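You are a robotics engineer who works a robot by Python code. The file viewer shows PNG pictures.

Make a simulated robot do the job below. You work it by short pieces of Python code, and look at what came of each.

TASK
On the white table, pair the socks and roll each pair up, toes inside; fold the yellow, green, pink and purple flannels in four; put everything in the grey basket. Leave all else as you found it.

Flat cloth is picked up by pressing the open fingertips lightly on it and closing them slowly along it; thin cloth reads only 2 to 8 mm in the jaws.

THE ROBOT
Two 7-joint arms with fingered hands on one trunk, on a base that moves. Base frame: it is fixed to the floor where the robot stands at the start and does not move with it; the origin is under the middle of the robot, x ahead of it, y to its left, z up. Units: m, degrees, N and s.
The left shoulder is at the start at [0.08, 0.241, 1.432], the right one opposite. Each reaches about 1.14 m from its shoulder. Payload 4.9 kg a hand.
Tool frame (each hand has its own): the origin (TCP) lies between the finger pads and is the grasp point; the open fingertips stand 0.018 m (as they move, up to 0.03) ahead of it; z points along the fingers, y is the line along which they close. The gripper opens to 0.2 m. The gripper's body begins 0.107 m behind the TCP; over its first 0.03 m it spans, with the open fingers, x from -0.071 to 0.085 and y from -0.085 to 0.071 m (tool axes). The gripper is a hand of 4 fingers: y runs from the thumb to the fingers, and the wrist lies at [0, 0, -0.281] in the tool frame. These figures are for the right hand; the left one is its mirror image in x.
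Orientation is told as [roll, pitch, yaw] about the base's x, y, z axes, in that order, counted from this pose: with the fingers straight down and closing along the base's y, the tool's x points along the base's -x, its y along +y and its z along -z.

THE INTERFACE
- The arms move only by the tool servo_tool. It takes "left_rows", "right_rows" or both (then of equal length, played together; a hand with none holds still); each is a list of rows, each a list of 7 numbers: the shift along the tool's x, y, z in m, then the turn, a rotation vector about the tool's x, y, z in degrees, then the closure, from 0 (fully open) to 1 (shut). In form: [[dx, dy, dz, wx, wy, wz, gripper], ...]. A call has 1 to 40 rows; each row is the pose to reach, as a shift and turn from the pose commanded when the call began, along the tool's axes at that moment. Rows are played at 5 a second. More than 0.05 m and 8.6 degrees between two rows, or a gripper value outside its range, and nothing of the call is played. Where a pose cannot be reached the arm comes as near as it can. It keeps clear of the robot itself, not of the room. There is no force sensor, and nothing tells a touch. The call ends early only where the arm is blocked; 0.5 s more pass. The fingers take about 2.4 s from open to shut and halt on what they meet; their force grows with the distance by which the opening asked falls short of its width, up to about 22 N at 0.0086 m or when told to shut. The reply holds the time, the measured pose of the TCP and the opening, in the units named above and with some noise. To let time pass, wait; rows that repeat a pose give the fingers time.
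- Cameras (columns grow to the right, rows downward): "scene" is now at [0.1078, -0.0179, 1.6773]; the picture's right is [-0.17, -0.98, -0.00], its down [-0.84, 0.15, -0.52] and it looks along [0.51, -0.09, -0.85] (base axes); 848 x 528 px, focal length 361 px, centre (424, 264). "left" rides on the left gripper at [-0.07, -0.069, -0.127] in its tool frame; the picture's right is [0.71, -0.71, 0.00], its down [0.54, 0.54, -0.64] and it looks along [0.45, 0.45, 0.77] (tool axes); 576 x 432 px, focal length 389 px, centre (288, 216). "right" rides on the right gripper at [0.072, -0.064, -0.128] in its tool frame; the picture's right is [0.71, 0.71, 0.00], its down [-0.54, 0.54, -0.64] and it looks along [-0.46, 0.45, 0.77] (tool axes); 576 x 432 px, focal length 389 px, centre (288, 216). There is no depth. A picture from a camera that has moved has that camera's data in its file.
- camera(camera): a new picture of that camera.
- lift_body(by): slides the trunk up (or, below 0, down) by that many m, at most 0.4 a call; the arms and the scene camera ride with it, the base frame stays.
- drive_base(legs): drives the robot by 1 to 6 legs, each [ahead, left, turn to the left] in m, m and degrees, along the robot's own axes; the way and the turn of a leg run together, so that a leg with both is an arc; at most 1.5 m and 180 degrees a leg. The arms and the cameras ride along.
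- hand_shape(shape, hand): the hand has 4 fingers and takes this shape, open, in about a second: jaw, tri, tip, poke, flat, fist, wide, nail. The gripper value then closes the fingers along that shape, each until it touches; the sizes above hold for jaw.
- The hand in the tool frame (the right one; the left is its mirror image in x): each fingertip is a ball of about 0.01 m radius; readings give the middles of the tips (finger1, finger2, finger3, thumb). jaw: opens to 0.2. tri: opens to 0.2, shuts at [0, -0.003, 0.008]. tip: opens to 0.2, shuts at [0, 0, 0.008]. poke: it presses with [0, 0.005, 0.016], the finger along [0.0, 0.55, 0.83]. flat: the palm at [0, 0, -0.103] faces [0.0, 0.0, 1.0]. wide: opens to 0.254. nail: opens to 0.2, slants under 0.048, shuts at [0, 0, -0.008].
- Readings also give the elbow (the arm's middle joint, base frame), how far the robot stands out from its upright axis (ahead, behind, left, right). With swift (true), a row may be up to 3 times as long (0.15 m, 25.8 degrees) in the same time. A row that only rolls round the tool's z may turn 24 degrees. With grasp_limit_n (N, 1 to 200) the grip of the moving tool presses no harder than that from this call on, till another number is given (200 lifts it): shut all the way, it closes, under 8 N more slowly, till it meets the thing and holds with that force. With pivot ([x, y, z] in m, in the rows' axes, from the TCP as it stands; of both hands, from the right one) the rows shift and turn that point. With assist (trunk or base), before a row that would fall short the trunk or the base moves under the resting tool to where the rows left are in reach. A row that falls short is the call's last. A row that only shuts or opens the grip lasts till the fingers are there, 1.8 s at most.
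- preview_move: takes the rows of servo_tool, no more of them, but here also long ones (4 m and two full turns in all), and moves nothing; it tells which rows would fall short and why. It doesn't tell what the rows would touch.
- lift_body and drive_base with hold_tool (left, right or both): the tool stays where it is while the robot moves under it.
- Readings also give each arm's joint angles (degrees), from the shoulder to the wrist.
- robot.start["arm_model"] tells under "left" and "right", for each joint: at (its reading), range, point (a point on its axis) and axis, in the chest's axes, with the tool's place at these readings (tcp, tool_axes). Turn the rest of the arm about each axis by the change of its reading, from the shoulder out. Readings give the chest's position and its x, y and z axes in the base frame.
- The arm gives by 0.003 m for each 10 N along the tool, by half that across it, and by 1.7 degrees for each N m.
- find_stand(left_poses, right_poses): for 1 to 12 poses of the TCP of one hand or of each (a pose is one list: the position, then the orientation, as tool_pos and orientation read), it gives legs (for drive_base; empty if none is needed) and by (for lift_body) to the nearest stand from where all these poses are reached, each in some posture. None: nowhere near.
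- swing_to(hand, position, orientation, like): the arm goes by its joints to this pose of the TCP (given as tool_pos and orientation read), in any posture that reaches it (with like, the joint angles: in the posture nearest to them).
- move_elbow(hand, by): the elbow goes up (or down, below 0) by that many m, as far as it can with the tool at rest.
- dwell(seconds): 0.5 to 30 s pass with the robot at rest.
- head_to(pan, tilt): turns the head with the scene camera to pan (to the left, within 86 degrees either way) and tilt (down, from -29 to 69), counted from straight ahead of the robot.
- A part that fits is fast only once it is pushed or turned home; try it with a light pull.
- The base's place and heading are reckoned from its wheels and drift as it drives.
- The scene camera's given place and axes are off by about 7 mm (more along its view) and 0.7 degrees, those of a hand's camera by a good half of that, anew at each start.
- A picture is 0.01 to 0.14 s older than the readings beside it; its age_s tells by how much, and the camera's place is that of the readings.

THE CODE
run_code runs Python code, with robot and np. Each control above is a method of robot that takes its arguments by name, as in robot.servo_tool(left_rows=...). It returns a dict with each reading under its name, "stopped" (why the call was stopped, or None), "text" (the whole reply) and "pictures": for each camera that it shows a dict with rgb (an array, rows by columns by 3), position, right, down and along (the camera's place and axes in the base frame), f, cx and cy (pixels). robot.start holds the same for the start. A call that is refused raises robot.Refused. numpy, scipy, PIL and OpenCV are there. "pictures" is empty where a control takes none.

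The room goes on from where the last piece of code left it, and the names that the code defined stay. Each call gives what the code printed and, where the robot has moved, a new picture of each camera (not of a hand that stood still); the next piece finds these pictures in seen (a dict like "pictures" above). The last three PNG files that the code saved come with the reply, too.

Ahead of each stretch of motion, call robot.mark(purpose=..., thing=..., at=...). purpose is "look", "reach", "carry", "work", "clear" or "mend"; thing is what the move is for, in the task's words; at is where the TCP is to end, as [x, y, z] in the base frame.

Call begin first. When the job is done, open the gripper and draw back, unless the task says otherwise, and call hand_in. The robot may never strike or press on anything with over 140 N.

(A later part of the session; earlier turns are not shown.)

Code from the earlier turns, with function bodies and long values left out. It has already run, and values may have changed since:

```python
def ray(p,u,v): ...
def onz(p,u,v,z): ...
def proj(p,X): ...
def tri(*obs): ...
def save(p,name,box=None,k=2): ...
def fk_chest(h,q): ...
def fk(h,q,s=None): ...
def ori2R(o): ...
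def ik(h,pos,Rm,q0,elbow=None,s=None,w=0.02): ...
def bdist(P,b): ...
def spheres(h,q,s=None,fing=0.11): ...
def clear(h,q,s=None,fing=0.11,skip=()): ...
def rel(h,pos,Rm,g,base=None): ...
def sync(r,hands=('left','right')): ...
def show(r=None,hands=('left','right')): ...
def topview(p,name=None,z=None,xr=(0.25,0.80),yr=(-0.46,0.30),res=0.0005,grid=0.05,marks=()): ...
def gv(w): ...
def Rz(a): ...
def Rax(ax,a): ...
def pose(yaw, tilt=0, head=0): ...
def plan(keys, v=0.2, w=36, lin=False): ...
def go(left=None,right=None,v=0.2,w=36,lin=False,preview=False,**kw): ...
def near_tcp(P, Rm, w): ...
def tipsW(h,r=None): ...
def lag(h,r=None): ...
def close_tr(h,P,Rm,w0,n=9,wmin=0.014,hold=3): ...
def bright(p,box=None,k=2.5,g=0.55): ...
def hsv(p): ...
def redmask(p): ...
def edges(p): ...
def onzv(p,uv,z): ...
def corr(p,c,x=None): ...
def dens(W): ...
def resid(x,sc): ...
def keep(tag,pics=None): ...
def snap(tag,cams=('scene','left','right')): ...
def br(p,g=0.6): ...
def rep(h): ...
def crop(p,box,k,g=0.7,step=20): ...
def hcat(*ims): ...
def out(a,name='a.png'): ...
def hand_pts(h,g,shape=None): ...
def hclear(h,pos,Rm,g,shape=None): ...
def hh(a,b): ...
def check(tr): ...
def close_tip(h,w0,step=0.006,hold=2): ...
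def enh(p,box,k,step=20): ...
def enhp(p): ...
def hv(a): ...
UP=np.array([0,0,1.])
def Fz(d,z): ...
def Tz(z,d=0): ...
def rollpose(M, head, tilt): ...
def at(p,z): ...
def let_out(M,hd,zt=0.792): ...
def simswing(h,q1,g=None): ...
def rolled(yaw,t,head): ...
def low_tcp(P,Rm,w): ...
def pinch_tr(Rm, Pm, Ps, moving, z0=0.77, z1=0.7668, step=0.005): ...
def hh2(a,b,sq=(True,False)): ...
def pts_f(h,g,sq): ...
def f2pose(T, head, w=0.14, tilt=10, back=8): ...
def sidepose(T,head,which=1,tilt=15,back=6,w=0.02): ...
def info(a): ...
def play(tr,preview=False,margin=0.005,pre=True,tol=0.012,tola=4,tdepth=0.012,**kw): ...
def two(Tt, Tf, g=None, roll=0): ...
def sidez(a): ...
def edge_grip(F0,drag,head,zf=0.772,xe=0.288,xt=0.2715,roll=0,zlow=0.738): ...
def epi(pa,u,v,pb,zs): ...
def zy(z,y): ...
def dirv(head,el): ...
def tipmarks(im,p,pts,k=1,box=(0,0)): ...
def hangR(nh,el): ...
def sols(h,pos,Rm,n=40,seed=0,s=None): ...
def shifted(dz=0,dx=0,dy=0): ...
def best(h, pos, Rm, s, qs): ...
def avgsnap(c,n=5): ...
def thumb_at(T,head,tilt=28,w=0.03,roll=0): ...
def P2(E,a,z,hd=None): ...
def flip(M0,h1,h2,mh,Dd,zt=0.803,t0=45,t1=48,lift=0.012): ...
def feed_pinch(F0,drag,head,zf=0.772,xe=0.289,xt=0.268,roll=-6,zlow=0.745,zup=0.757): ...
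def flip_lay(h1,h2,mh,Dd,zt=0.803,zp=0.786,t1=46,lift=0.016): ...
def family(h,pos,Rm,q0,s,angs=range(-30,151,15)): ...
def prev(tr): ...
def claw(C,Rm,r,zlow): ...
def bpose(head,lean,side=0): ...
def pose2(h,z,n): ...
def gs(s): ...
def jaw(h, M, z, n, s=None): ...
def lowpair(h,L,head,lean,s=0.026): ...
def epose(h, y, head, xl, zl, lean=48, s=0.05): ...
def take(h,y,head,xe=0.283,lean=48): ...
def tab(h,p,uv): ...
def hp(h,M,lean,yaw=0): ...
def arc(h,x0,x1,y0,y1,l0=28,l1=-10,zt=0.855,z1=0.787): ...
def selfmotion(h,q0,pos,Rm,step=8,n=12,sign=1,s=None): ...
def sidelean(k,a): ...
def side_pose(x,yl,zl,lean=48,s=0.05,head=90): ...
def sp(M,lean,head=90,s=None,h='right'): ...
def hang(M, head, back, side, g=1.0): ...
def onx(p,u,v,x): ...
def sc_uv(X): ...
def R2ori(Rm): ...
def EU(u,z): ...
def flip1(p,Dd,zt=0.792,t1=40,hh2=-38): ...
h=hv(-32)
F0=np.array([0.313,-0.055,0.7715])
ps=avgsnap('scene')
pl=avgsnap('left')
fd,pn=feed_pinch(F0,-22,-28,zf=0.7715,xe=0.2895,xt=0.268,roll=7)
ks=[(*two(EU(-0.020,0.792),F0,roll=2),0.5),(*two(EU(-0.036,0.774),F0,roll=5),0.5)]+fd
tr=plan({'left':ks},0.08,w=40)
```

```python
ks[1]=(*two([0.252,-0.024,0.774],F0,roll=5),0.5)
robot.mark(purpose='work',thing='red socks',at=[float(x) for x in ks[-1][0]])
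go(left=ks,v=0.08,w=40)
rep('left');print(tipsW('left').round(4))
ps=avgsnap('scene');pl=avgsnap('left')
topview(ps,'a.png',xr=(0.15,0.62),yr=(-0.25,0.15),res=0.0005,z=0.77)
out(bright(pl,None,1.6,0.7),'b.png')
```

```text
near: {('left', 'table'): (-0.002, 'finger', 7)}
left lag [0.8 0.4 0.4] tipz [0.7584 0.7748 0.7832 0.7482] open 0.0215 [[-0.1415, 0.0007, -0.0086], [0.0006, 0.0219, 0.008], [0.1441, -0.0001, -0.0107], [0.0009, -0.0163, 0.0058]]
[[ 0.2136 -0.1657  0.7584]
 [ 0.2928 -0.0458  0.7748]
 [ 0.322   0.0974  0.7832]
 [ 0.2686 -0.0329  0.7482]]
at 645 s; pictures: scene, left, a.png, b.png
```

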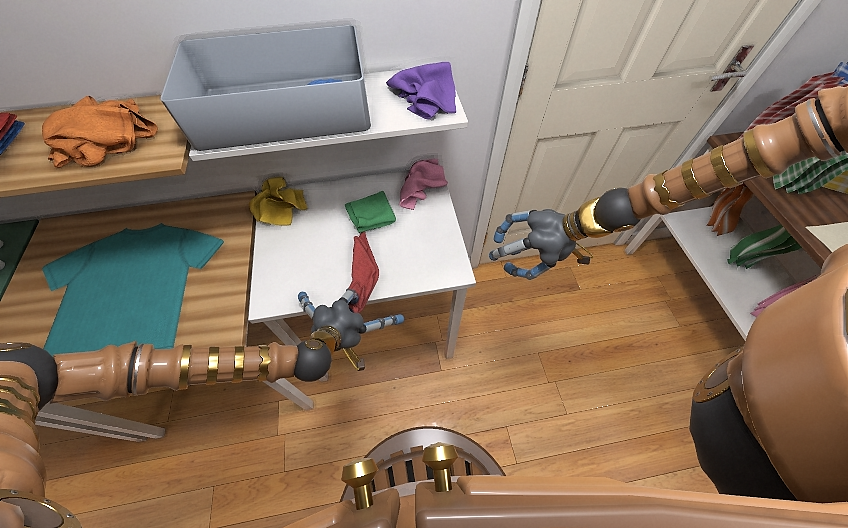

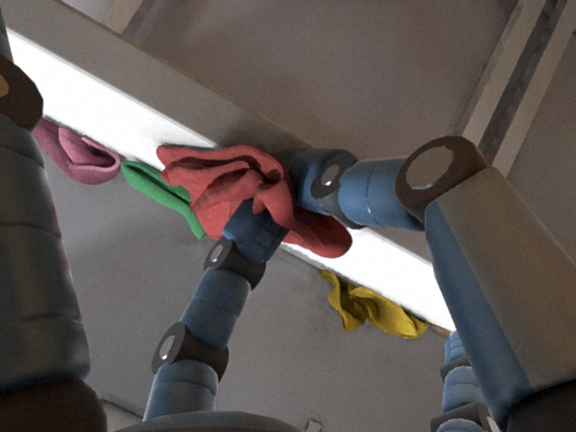

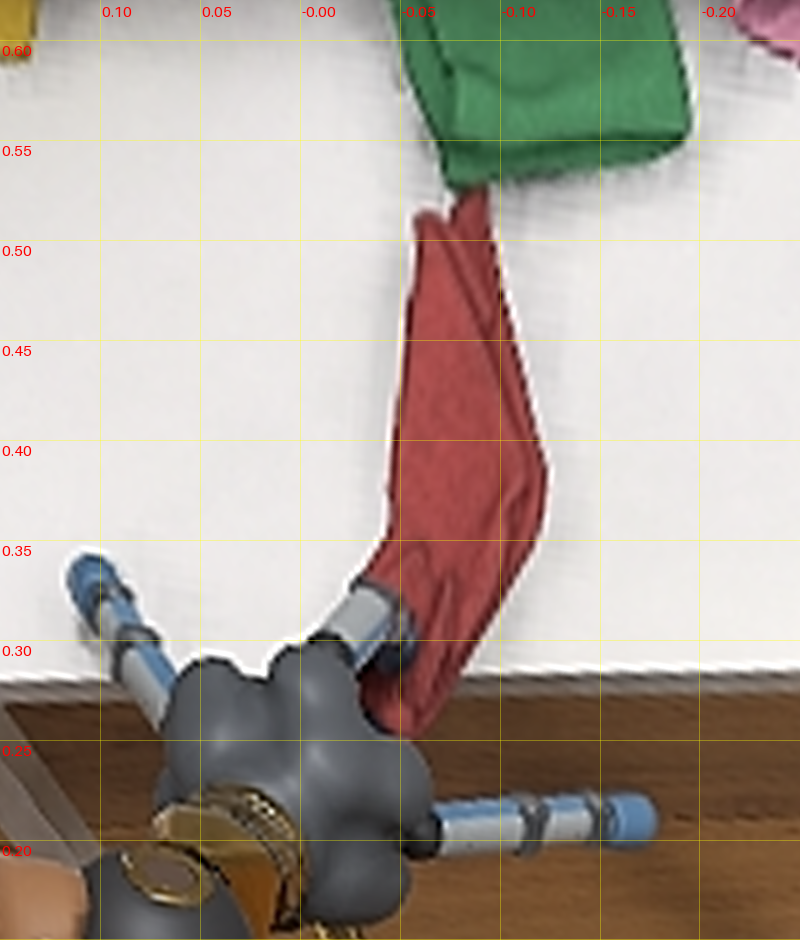

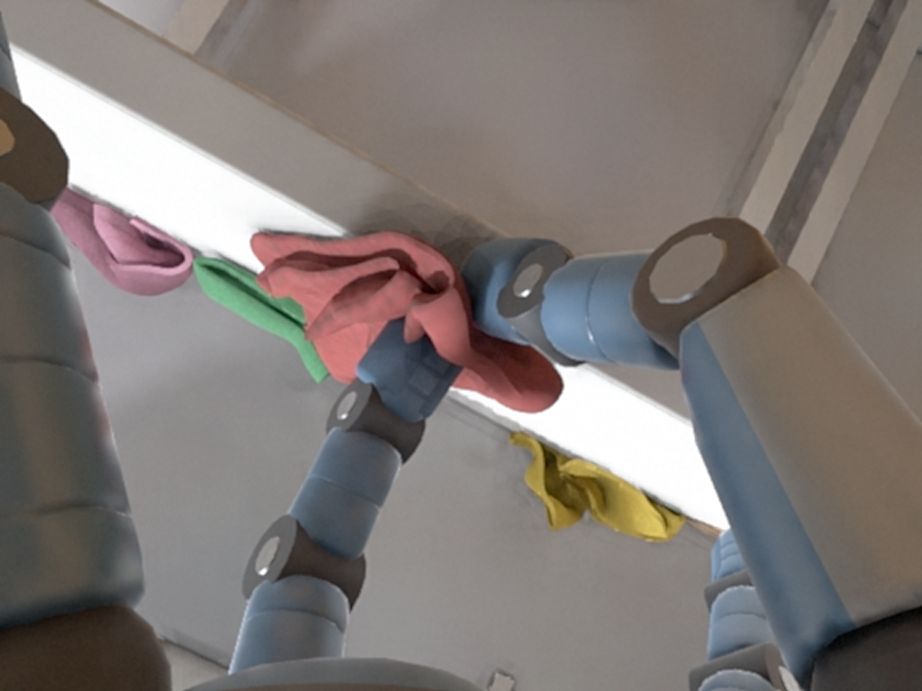

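```python
a=two([0.2695,-0.0345,0.752],[0.2855,-0.0435,0.7745],roll=7)
b=two([0.2695,-0.0345,0.7585],[0.2835,-0.0425,0.777],roll=7)
robot.mark(purpose='work',thing='red socks',at=[float(x) for x in b[0]])
go(left=[(*a,0.5),(*b,0.4),(b[0],b[1],1.0,0.8)],v=0.08,w=40)
rep('left');T=tipsW('left');print(T.round(4),np.linalg.norm(T[1]-T[3]))
ps=avgsnap('scene');pl=avgsnap('left')
topview(ps,'a.png',xr=(0.15,0.62),yr=(-0.25,0.15),res=0.0005,z=0.77)
out(bright(pl,None,1.6,0.7),'b.png')
```

```text
near: {('left', 'table'): (-0.001, 'side', 0)}
left lag [ 0.1  0.6 -0.9] tipz [0.7586 0.7784 0.7779 0.7646] open 0.0175 [[-0.1151, -0.0005, 0.0063], [0.0014, 0.0126, 0.0052], [0.1155, 0.0003, 0.0054], [-0.0007, -0.0074, 0.0029]]
[[ 0.2279 -0.1419  0.7586]
 [ 0.2823 -0.04    0.7784]
 [ 0.3223  0.0676  0.7779]
 [ 0.2685 -0.0348  0.7646]] 0.02024104740372892
at 648 s; pictures: scene, left, a.png, b.png
```

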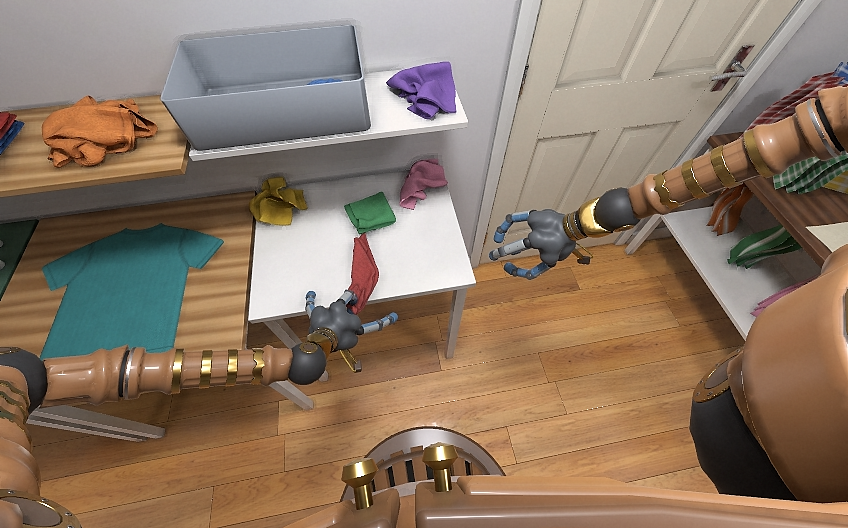

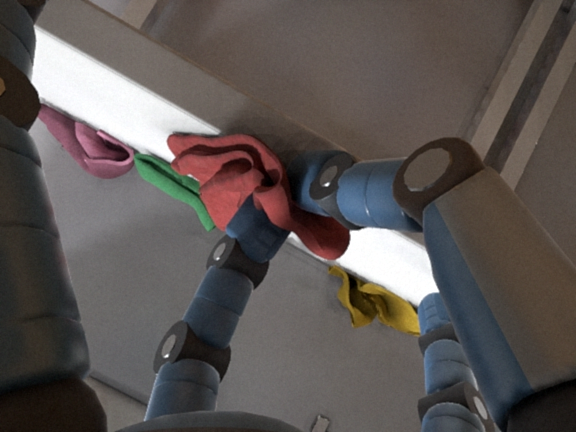

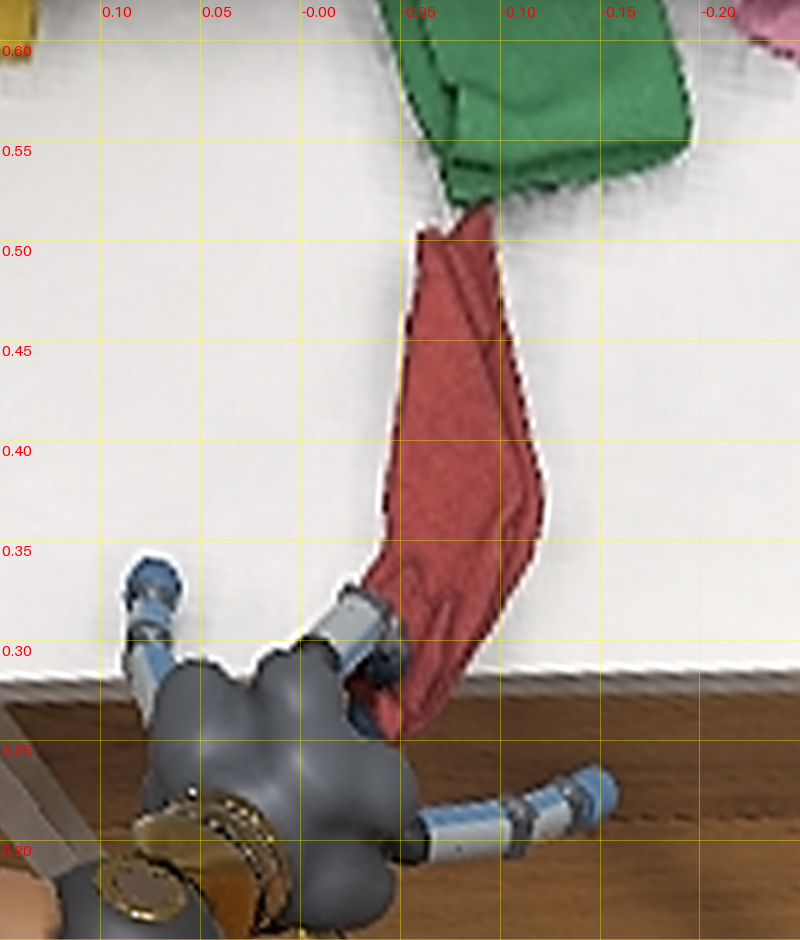

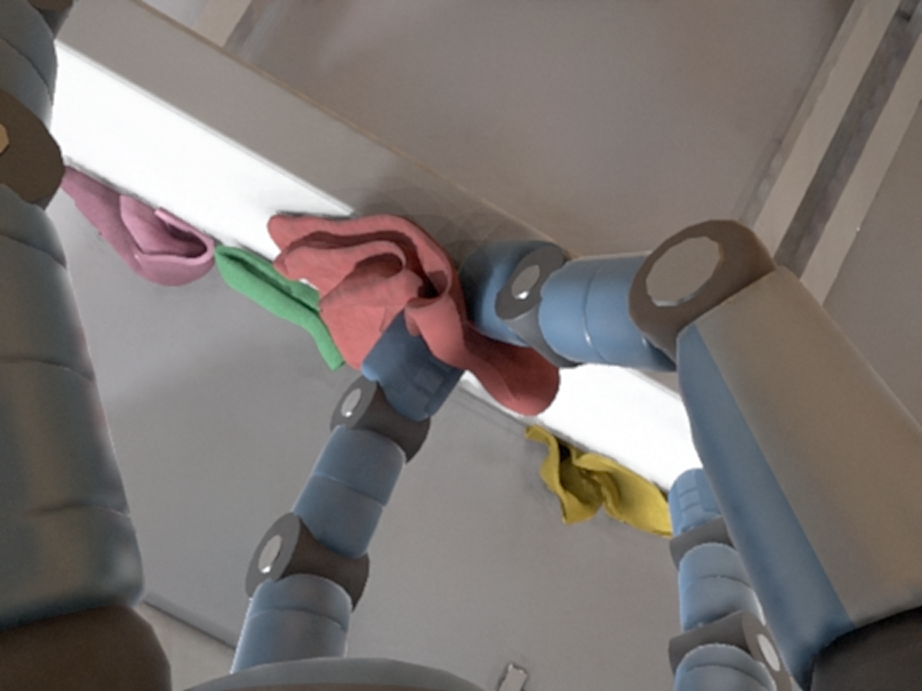

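```python
def flipx(p,hp_,hf,Dd,h0,h1,zt=0.793,t1=40,lift=0.010,hand='left'):
    T=tipsW(hand);M0=(T[1]+T[3])/2;P=M0-p*hv(hp_);d=hv(hf)
    hs=np.linspace(h0,h1,5)
    return [(*rollpose(at(M0-0.6*p*hv(hp_),0.778),hs[0],-42),1.0,0.5),(*rollpose(at(P,0.790),hs[1],-22),1.0),(*rollpose(at(P+0.3*Dd*d,zt+lift),hs[2],3),1.0),(*rollpose(at(P+0.7*Dd*d,zt+lift*0.9),hs[3],24),1.0),(*rollpose(at(P+Dd*d,zt),hs[4],t1),1.0)],P+Dd*d
fl,M1=flipx(0.043,-26,-33,0.072,-30,-36);print(M1)
robot.mark(purpose='work',thing='red socks',at=[float(x) for x in fl[-1][0]])
tr=plan({'left':fl},0.08);print(prev(tr));play(tr)
rep('left');T=tipsW('left');print(T.round(4),np.linalg.norm(T[1]-T[3]))
ps=avgsnap('scene');pl=avgsnap('left')
topview(ps,'a.png',xr=(0.15,0.62),yr=(-0.25,0.15),res=0.0005,z=0.775)
out(bright(pl,None,1.6,0.7),'b.png')
```

```text
[ 0.2971 -0.0578  0.7715]
['every row is in reach']
near: {('left', 'table'): (0.006, 'side', 0)}
left lag [-0.2 -0.5 -1. ] tipz [0.7915 0.7873 0.7913 0.7985] open 0.0172 [[-0.1151, -0.0005, 0.0063], [0.0005, 0.0095, 0.0031], [0.1155, 0.0003, 0.0054], [0.0002, -0.0103, 0.0052]]
[[ 0.2286 -0.1509  0.7915]
 [ 0.304  -0.0628  0.7873]
 [ 0.3644  0.0355  0.7913]
 [ 0.2905 -0.0534  0.7985]] 0.01991331213033135
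at 651 s; pictures: scene, left, a.png, b.png
```

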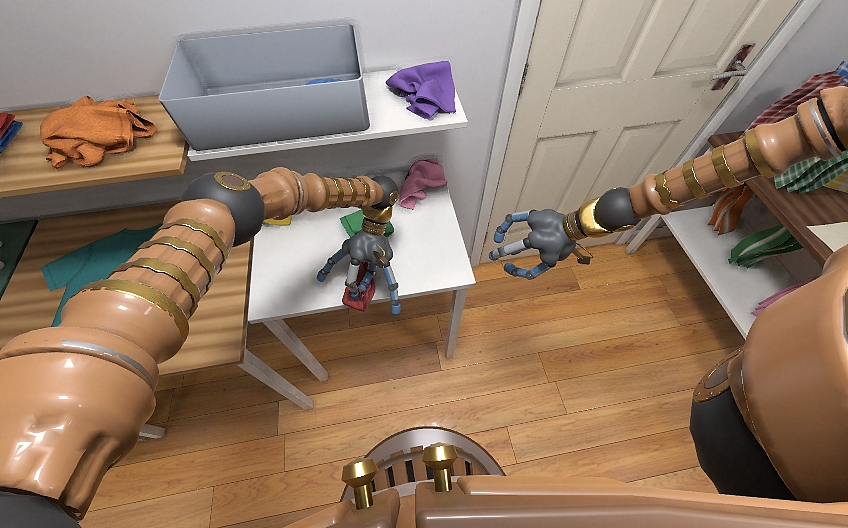

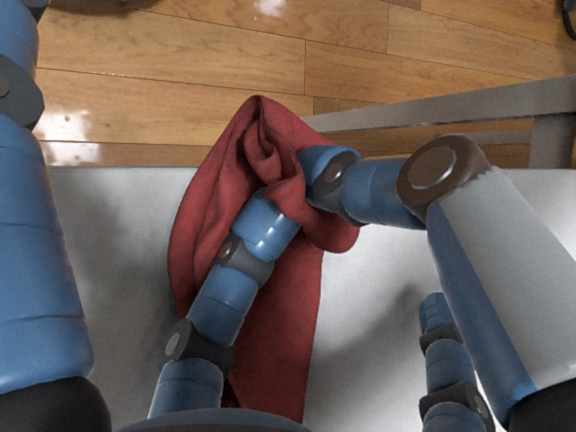

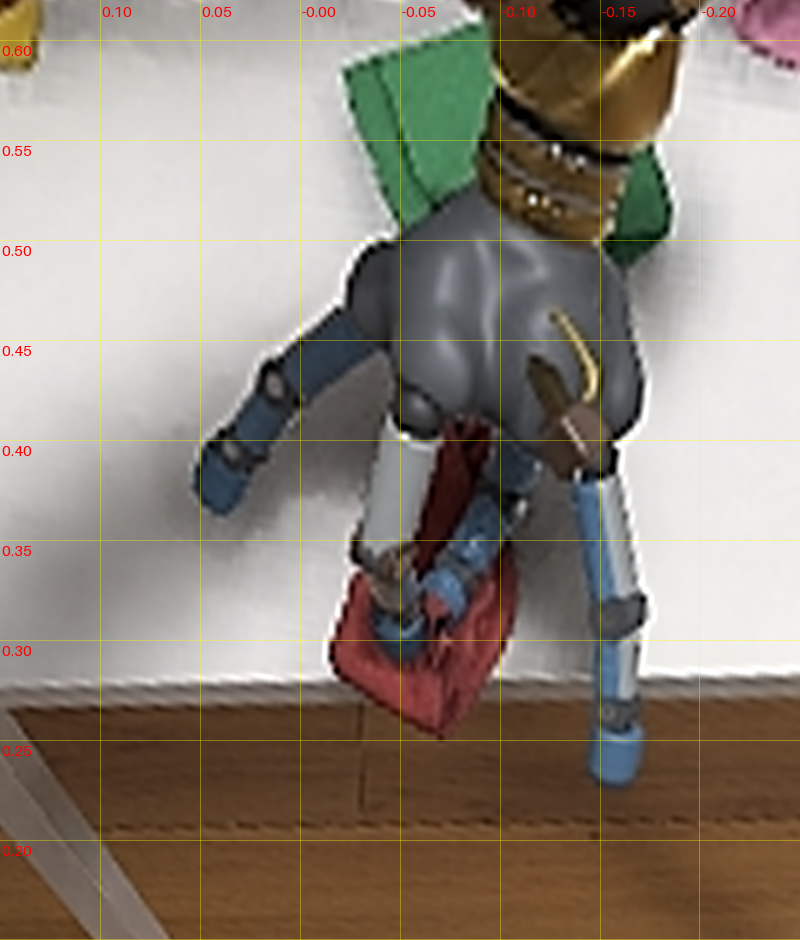

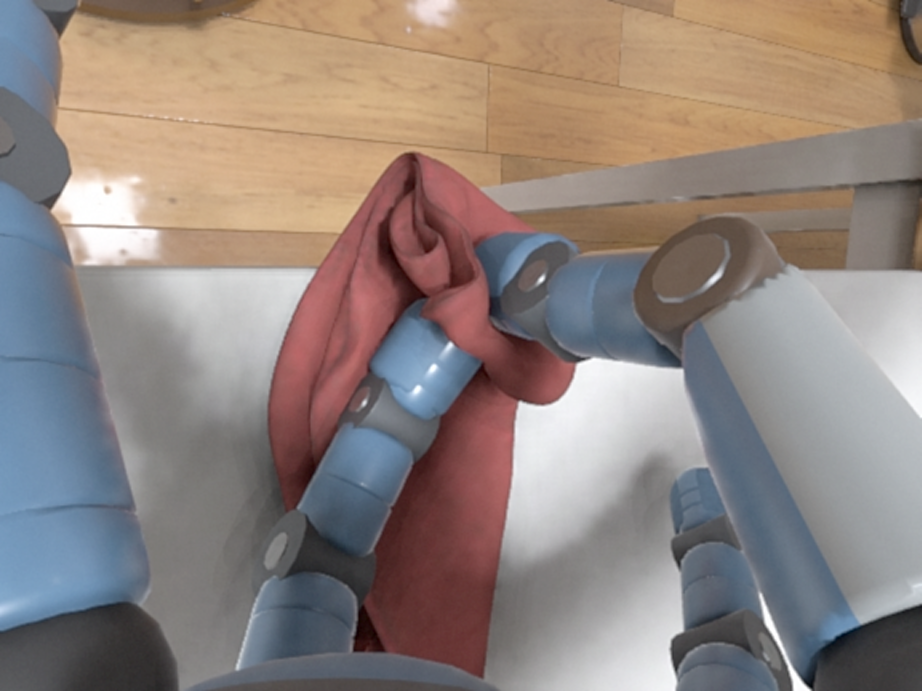

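```python
d=hv(-33);Mu=lambda u,z: at(M1+u*d,z)
ks=[(*rollpose(Mu(0.006,0.792),-35,40),1.0,0.4),
    (*two(Mu(-0.003,0.800),Mu(0.023,0.787)),0.5),
    (*two(Mu(-0.007,0.795),Mu(0.040,0.792)),0.6),
    (*two(Mu(-0.010,0.789),Mu(0.042,0.806)),0.5),
    (*two(Mu(-0.012,0.789),Mu(0.026,0.816)),0.5)]
robot.mark(purpose='work',thing='red socks',at=[float(x) for x in ks[-1][0]])
tr=plan({'left':ks},0.08,w=40);print(prev(tr));play(tr)
rep('left');print(tipsW('left').round(4))
ps=avgsnap('scene');pl=avgsnap('left')
topview(ps,'a.png',xr=(0.15,0.62),yr=(-0.25,0.15),res=0.0005,z=0.775)
out(crop(pl,(130,30,460,360),3,0.6),'b.png')
```

```text
['every row is in reach']
near: {('left', 'table'): (0.01, 'finger', 0)}
left lag [ 0.1  0.5 -0.5] tipz [0.8149 0.8153 0.8178 0.7916] open 0.0284 [[-0.1419, -0.0002, -0.0083], [0.0001, 0.0199, 0.0059], [0.1427, 0.0004, -0.0108], [-0.0003, -0.0203, 0.0063]]
[[ 0.2173 -0.1745  0.8149]
 [ 0.3157 -0.0692  0.8153]
 [ 0.3724  0.0641  0.8178]
 [ 0.2883 -0.0517  0.7916]]
at 655 s; pictures: scene, left, a.png, b.png
```

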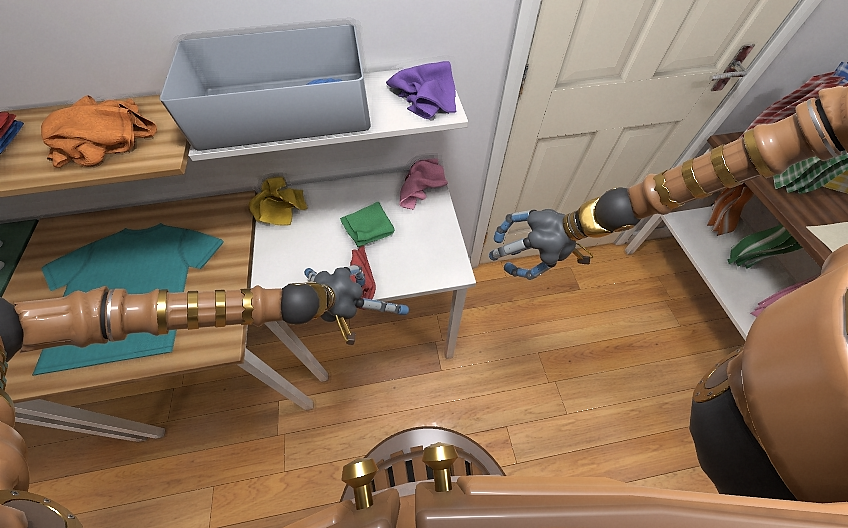

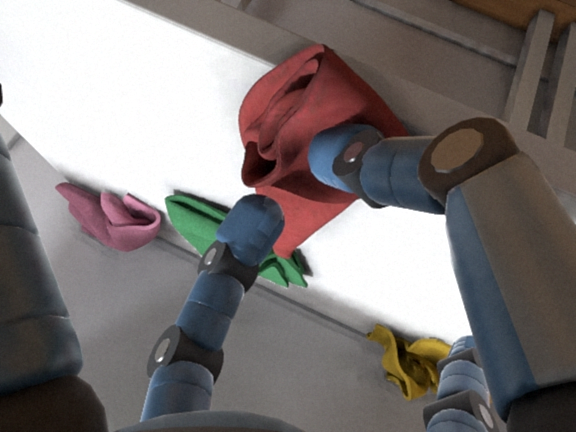

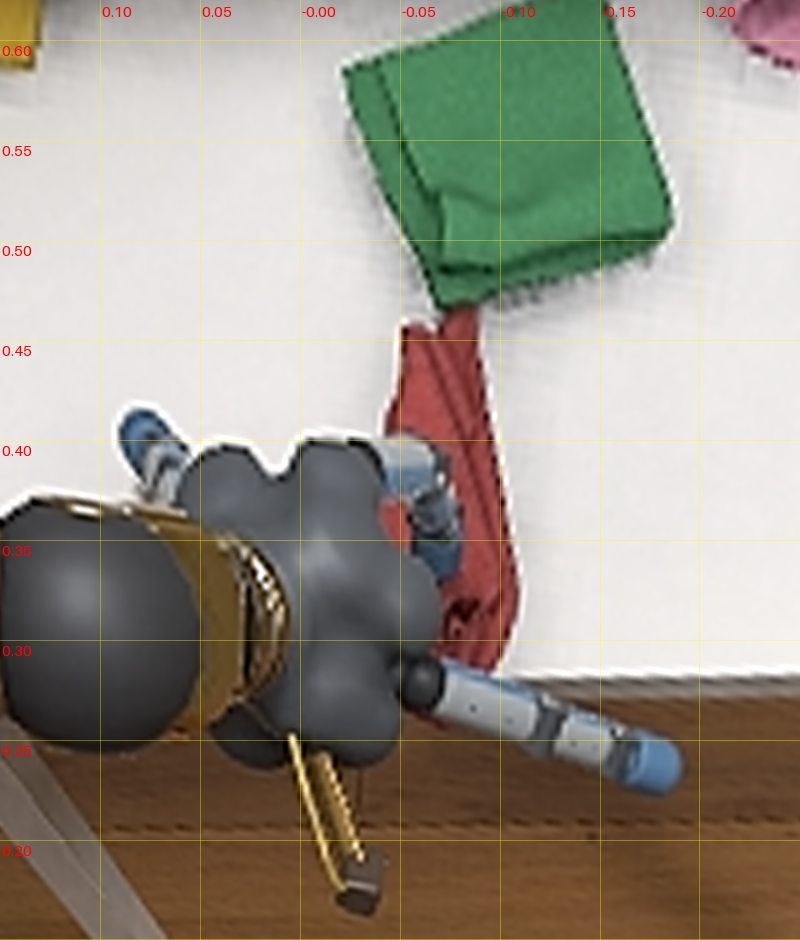

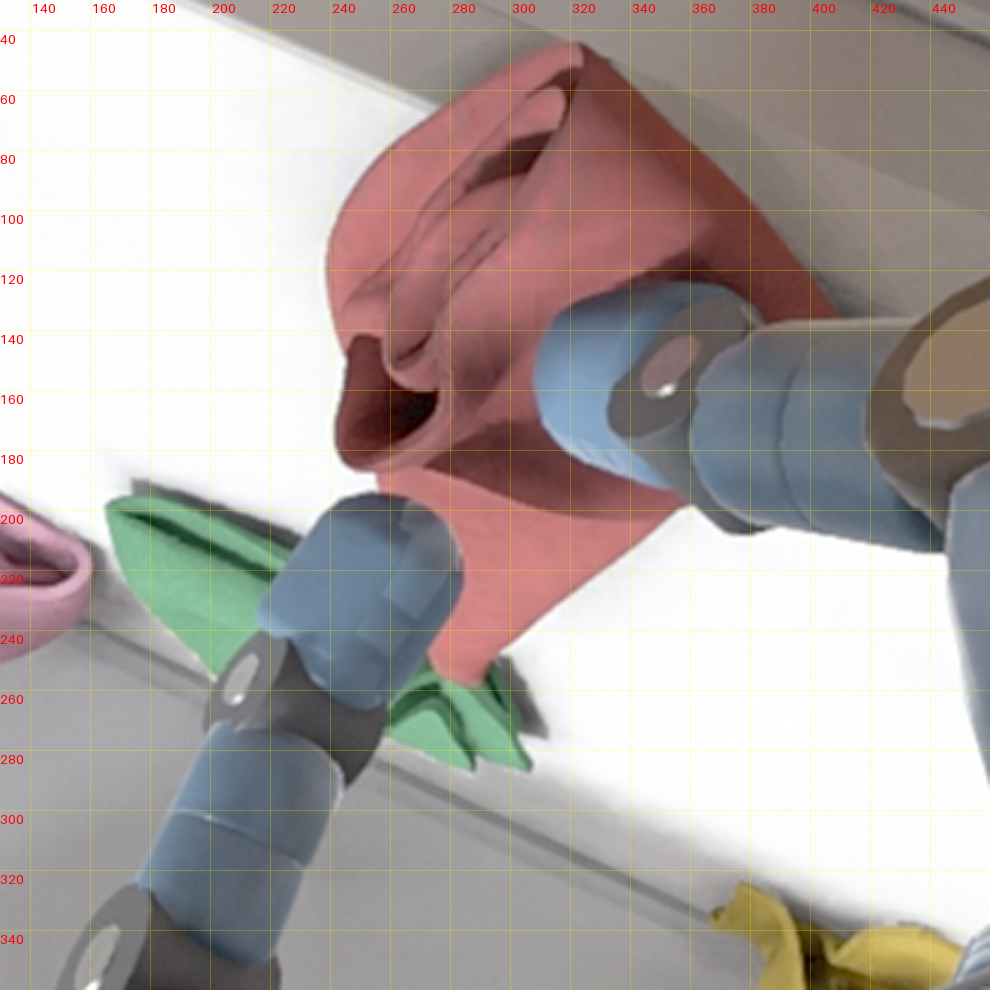

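```python
F0=np.array([0.306,-0.0625,0.7715])
fd,pn=feed_pinch(F0,-24,-28,zf=0.7715,xe=0.2875,xt=0.268,roll=7,zlow=0.745)
ks=[(*two(Mu(-0.013,0.790),at(F0+0.002*d,0.794)),0.5),(*two(Mu(-0.017,0.791),F0+0.003*UP),0.6),(*two(Mu(-0.040,0.793),F0,roll=2),0.5),(*two([0.249,-0.034,0.774],F0,roll=5),0.5)]+fd
robot.mark(purpose='work',thing='red socks',at=[float(x) for x in ks[-1][0]])
tr=plan({'left':ks},0.08,w=40);print(prev(tr),len(tr['left']));play(tr)
rep('left');print(tipsW('left').round(4))
ps=avgsnap('scene');pl=avgsnap('left')
topview(ps,'a.png',xr=(0.15,0.62),yr=(-0.25,0.15),res=0.0005,z=0.775)
out(crop(pl,(130,30,460,360),3,0.6),'b.png')
```

```text
['every row is in reach'] 24
near: {('left', 'table'): (-0.003, 'side', 23)}
left lag [-0.5 -0.  -1.2] tipz [0.7568 0.7784 0.7811 0.744 ] open 0.0284 [[-0.1409, 0.0001, -0.0089], [0.0002, 0.0269, 0.0069], [0.1436, 0.0002, -0.012], [0.0007, -0.0174, 0.0076]]
[[ 0.2103 -0.1743  0.7568]
 [ 0.2917 -0.0568  0.7784]
 [ 0.3185  0.0878  0.7811]
 [ 0.2674 -0.0431  0.744 ]]
at 661 s; pictures: scene, left, a.png, b.png
```

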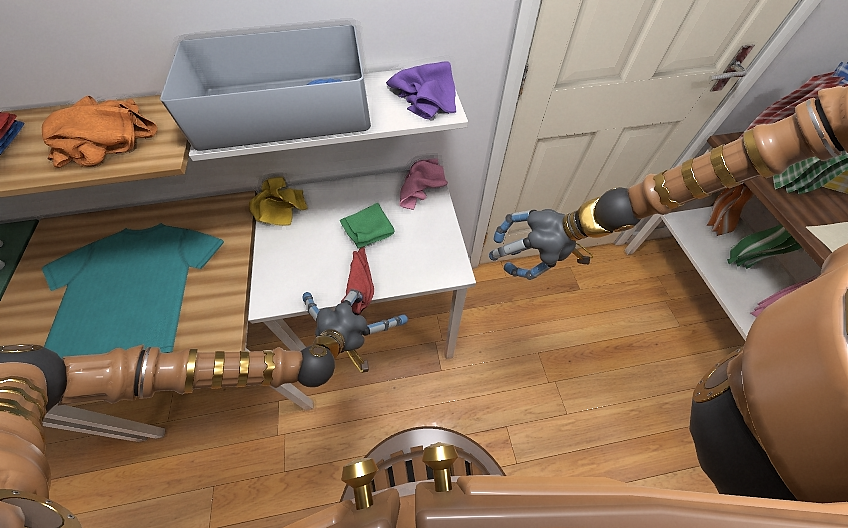

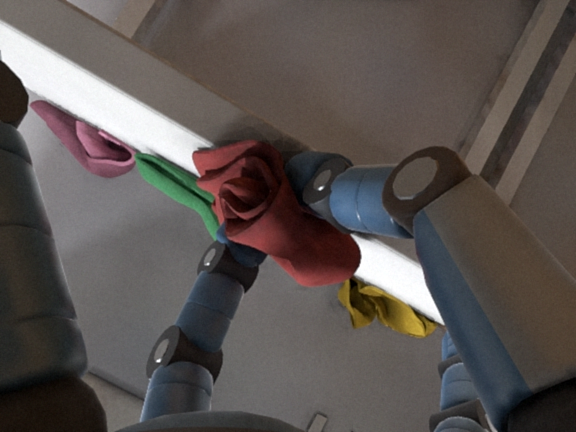

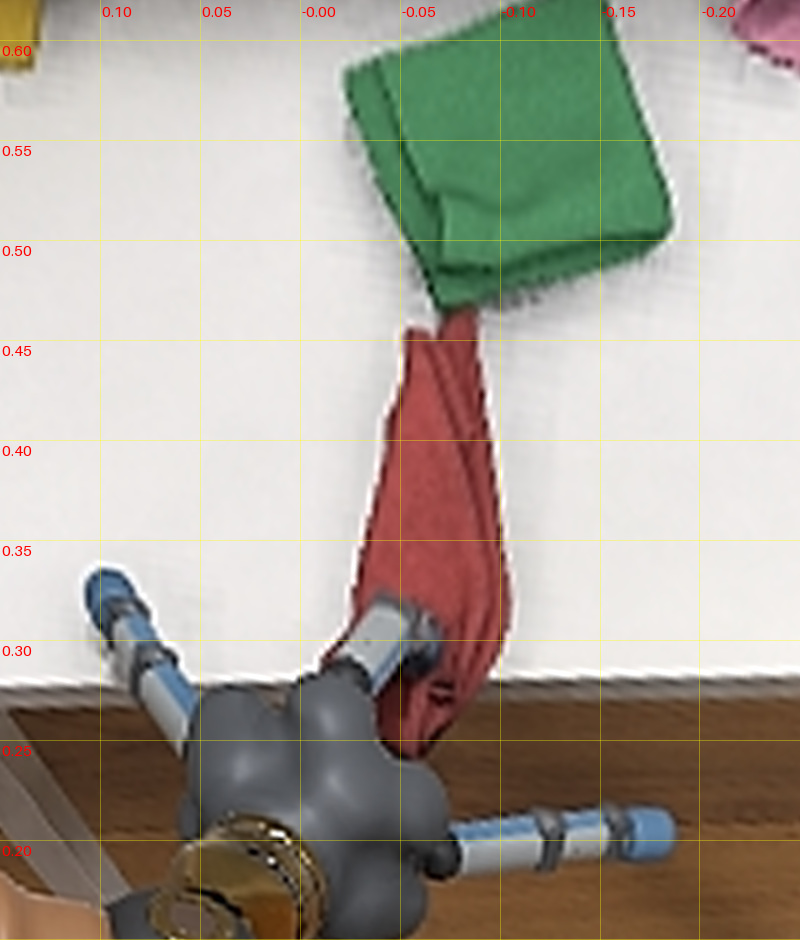

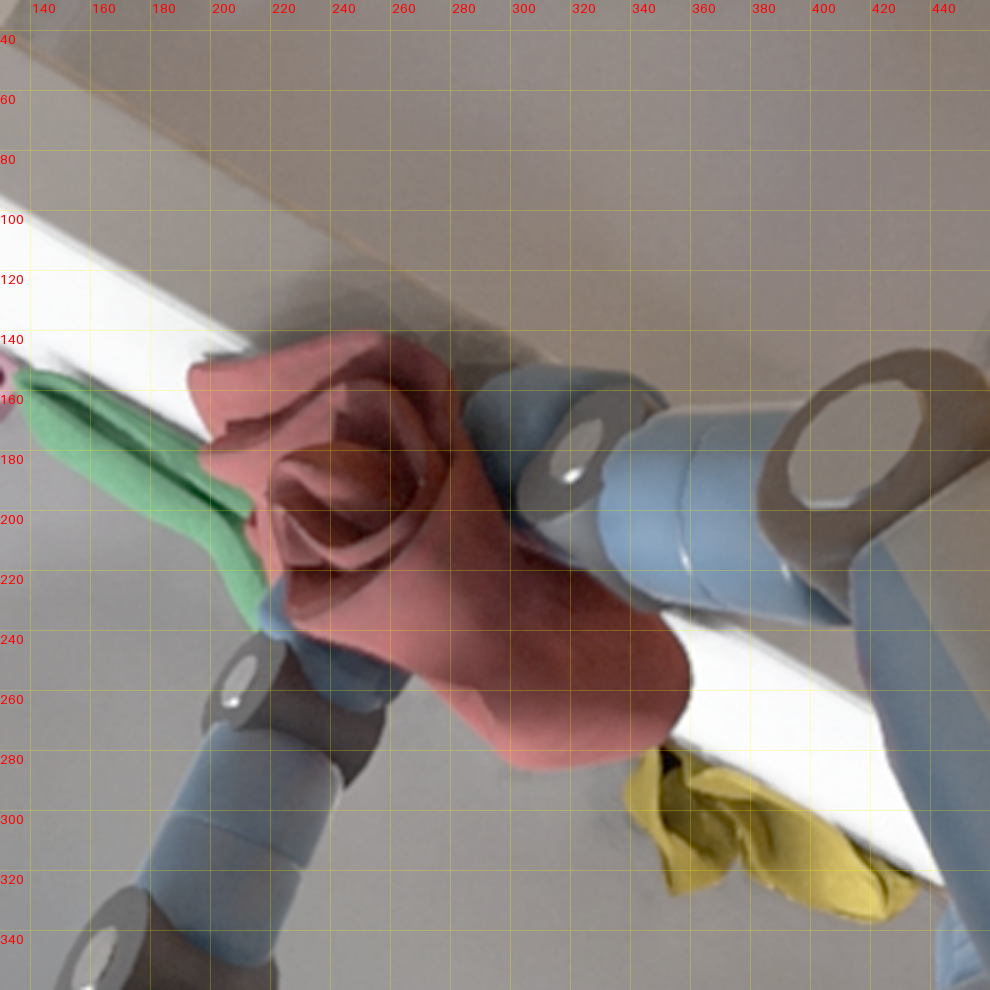

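```python
a=two([0.268,-0.0435,0.751],[0.2865,-0.054,0.778],roll=7)
b=two([0.268,-0.0435,0.7585],[0.2835,-0.0525,0.780],roll=7)
robot.mark(purpose='work',thing='red socks',at=[float(x) for x in b[0]])
go(left=[(*a,0.4),(*b,0.4),(b[0],b[1],1.0,0.8)],v=0.08,w=40)
rep('left');T=tipsW('left');print(T.round(4),np.linalg.norm(T[1]-T[3]))
ps=avgsnap('scene');pl=avgsnap('left')
topview(ps,'a.png',xr=(0.15,0.62),yr=(-0.25,0.15),res=0.0005,z=0.77)
out(crop(pl,(130,30,460,360),3,0.6),'b.png')
```

```text
near: {('left', 'table'): (0.0, 'side', 0)}
left lag [-0.3  0.3 -0.9] tipz [0.7601 0.7841 0.7783 0.7661] open 0.0165 [[-0.1161, -0.0005, 0.0063], [0.0017, 0.0194, 0.0067], [0.1145, 0.0002, 0.0064], [0.0007, -0.0062, 0.004]]
[[ 0.225  -0.152   0.7601]
 [ 0.286  -0.0521  0.7841]
 [ 0.3227  0.0561  0.7783]
 [ 0.2694 -0.044   0.7661]] 0.02576140524117428
at 663 s; pictures: scene, left, a.png, b.png
```

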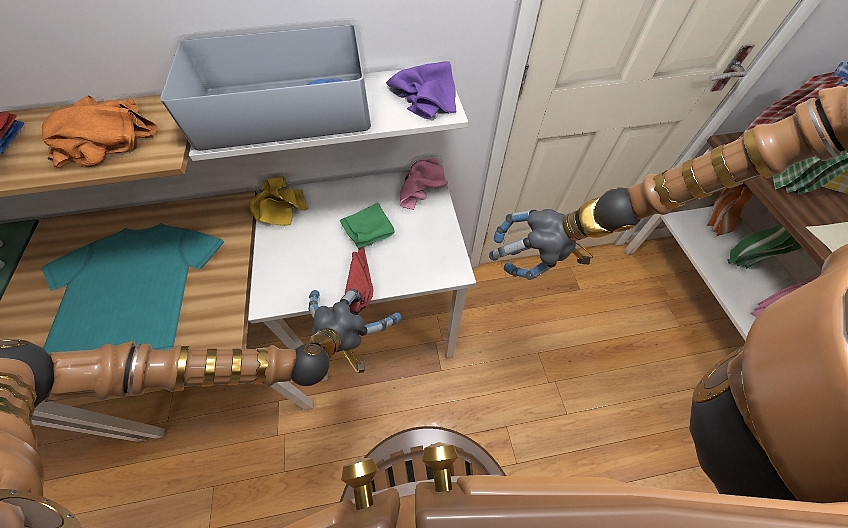

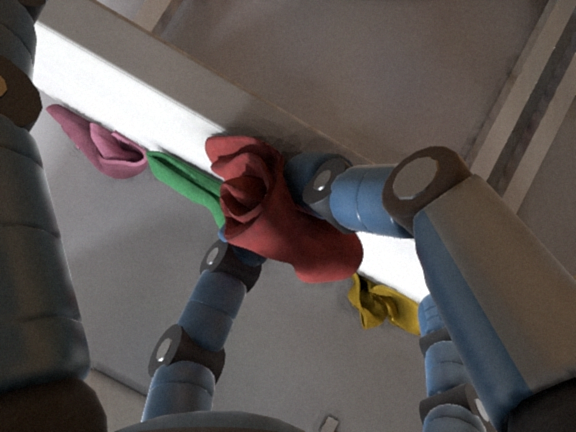

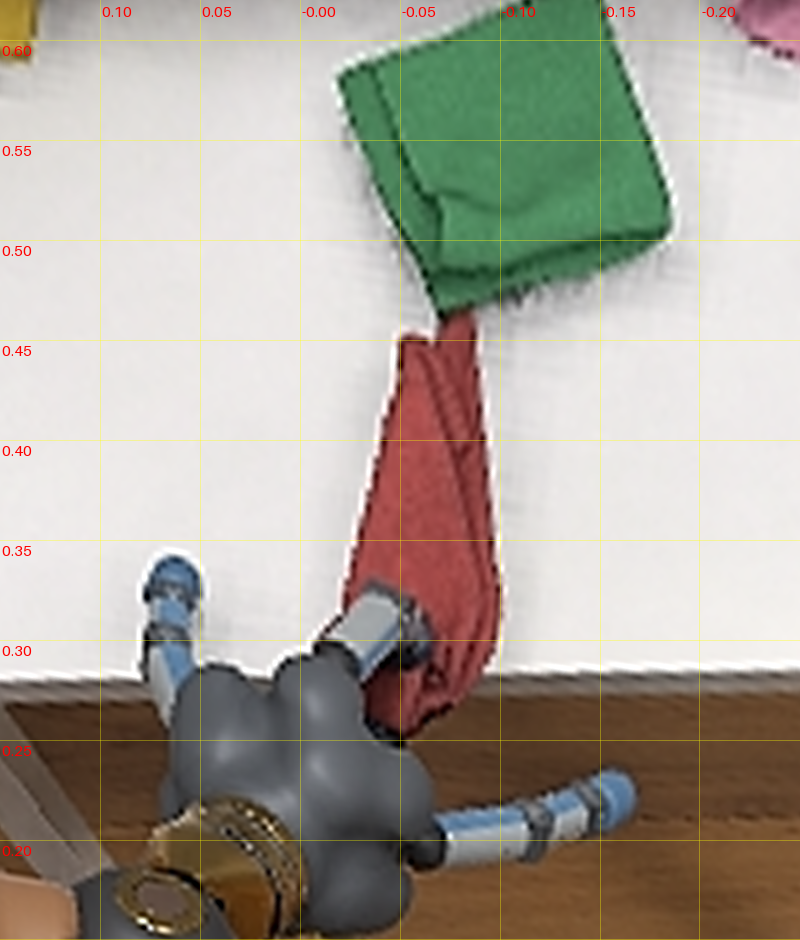

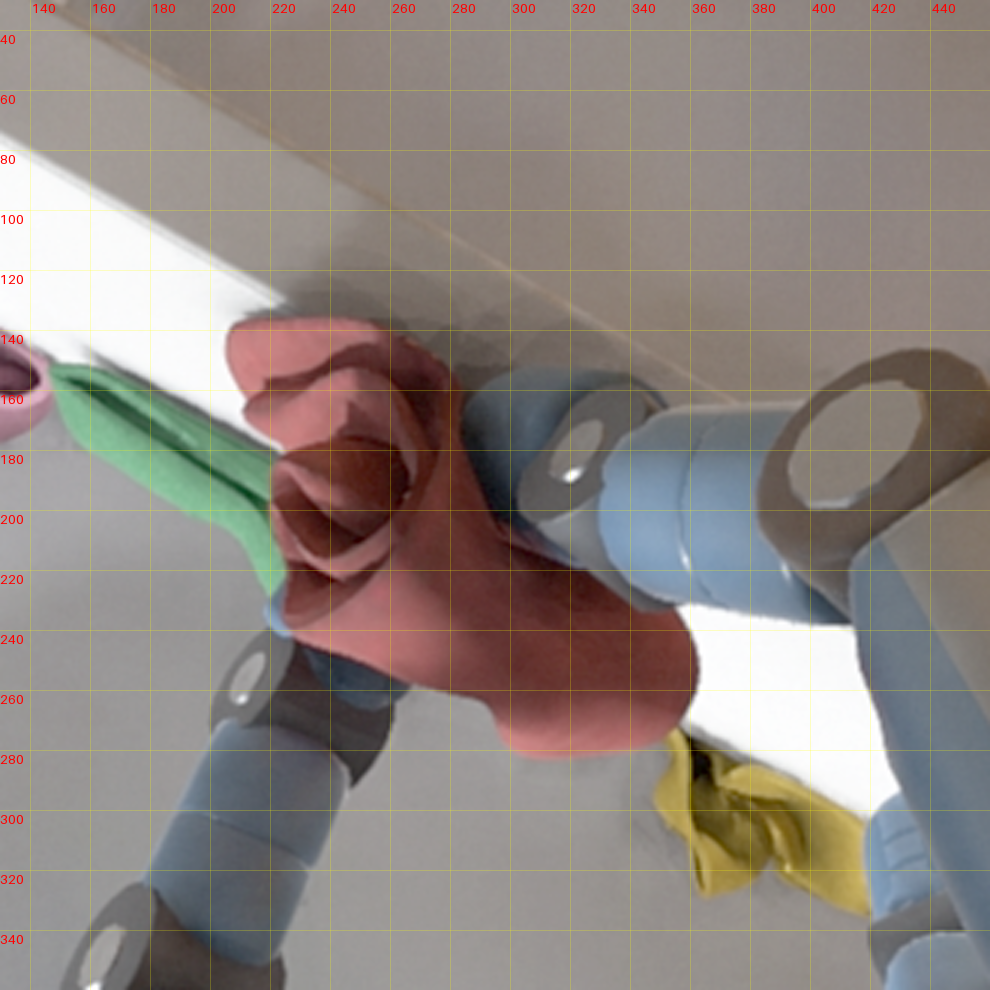

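```python
fl,M1=flipx(0.043,-6,-11,0.064,-26,-8,zt=0.797,t1=38,lift=0.010);print(M1)
robot.mark(purpose='work',thing='red socks',at=[float(x) for x in fl[-1][0]])
tr=plan({'left':fl},0.08);pv=prev(tr);print(pv)
if pv==['every row is in reach']:
    play(tr)
    rep('left');T=tipsW('left');print(T.round(4),np.linalg.norm(T[1]-T[3]))
    ps=avgsnap('scene');pl=avgsnap('left')
    topview(ps,'a.png',xr=(0.15,0.62),yr=(-0.25,0.15),res=0.0005,z=0.78)
    out(bright(pl,None,1.6,0.7),'b.png')
```

```text
[ 0.2978 -0.0558  0.7751]
['every row is in reach']
near: {('left', 'table'): (0.006, 'side', 1)}
left lag [-0.  -0.1 -0.3] tipz [0.7965 0.789  0.7948 0.8015] open 0.0168 [[-0.1161, -0.0005, 0.0063], [-0.0004, 0.0151, 0.0029], [0.1145, 0.0002, 0.0064], [0.0, -0.0092, 0.006]]
[[ 0.28   -0.1706  0.7965]
 [ 0.3108 -0.0582  0.789 ]
 [ 0.3134  0.0575  0.7948]
 [ 0.29   -0.0547  0.8015]] 0.024500204080782705
at 667 s; pictures: scene, left, a.png, b.png
```

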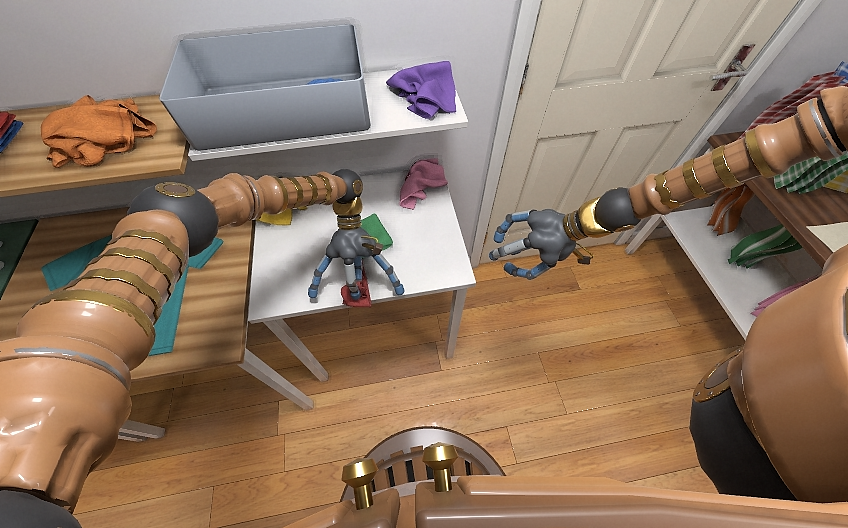

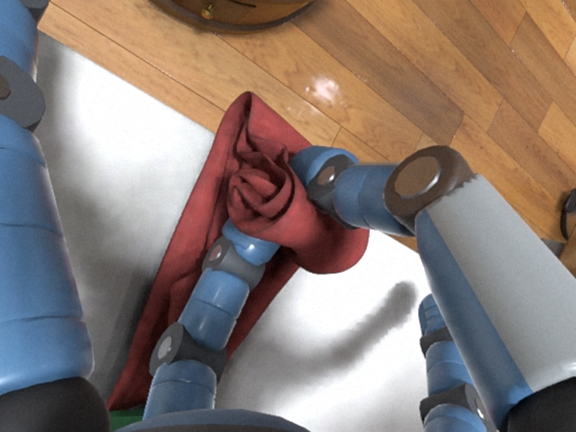

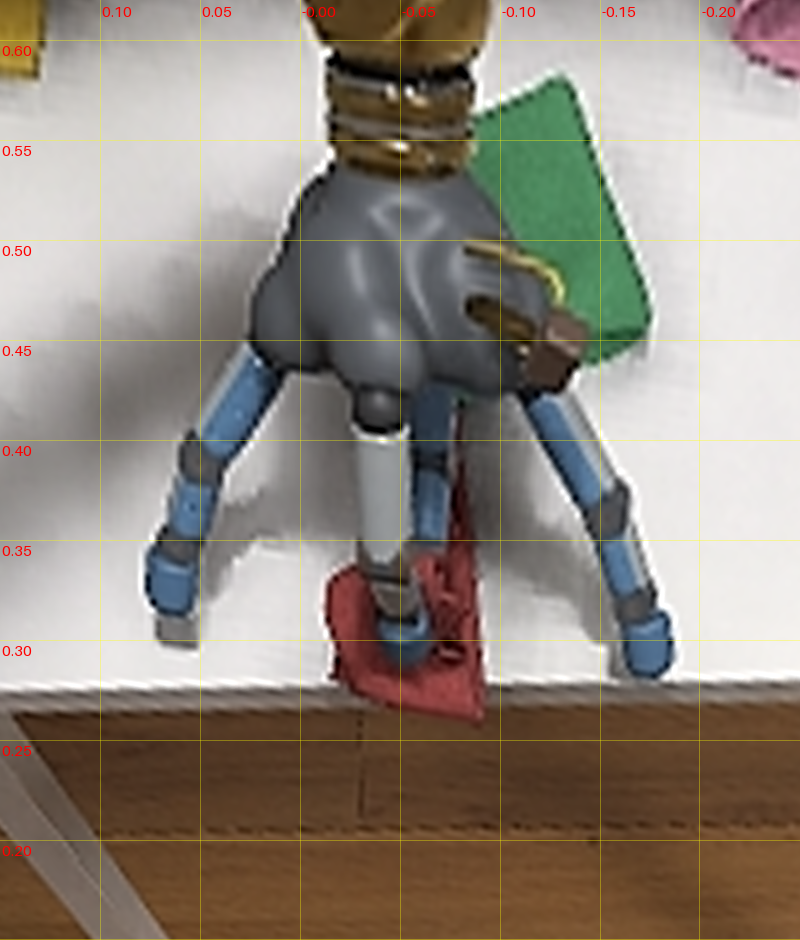

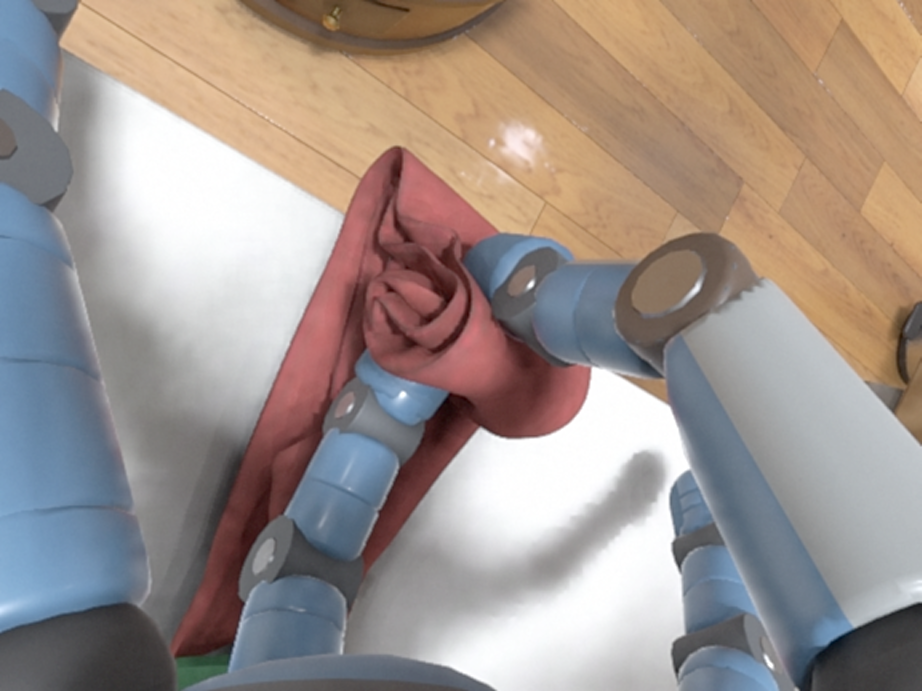

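```python
T=tipsW('left');M1=(T[1]+T[3])/2;d=hv(-7);Mu=lambda u,z: at(M1+u*d,z)
ks=[(*two(Mu(-0.007,0.803),Mu(0.021,0.786)),0.5),
    (*two(Mu(-0.007,0.799),Mu(0.043,0.787)),0.7),
    (*two(Mu(-0.008,0.795),Mu(0.052,0.803)),0.5),
    (*two(Mu(-0.010,0.793),Mu(0.030,0.820)),0.6)]
robot.mark(purpose='work',thing='red socks',at=[float(x) for x in ks[-1][0]])
tr=plan({'left':ks},0.08,w=40);print(prev(tr));play(tr)
rep('left');print(tipsW('left').round(4))
ps=avgsnap('scene');pl=avgsnap('left')
topview(ps,'a.png',xr=(0.15,0.62),yr=(-0.25,0.15),res=0.0005,z=0.78)
out(crop(pl,(130,30,460,360),3,0.6),'b.png')
```

```text
['every row is in reach']
near: {('left', 'table'): (0.013, 'finger', 2)}
left lag [ 0.8 -0.1 -0.2] tipz [0.8141 0.8178 0.8132 0.805 ] open 0.0198 [[-0.1308, -0.0001, -0.0013], [0.0, 0.007, -0.0012], [0.1312, -0.0007, -0.0011], [0.0, -0.0118, 0.0015]]
[[ 0.2899 -0.1869  0.8141]
 [ 0.3117 -0.0578  0.8178]
 [ 0.3214  0.0732  0.8132]
 [ 0.2977 -0.0561  0.805 ]]
at 671 s; pictures: scene, left, a.png, b.png
```

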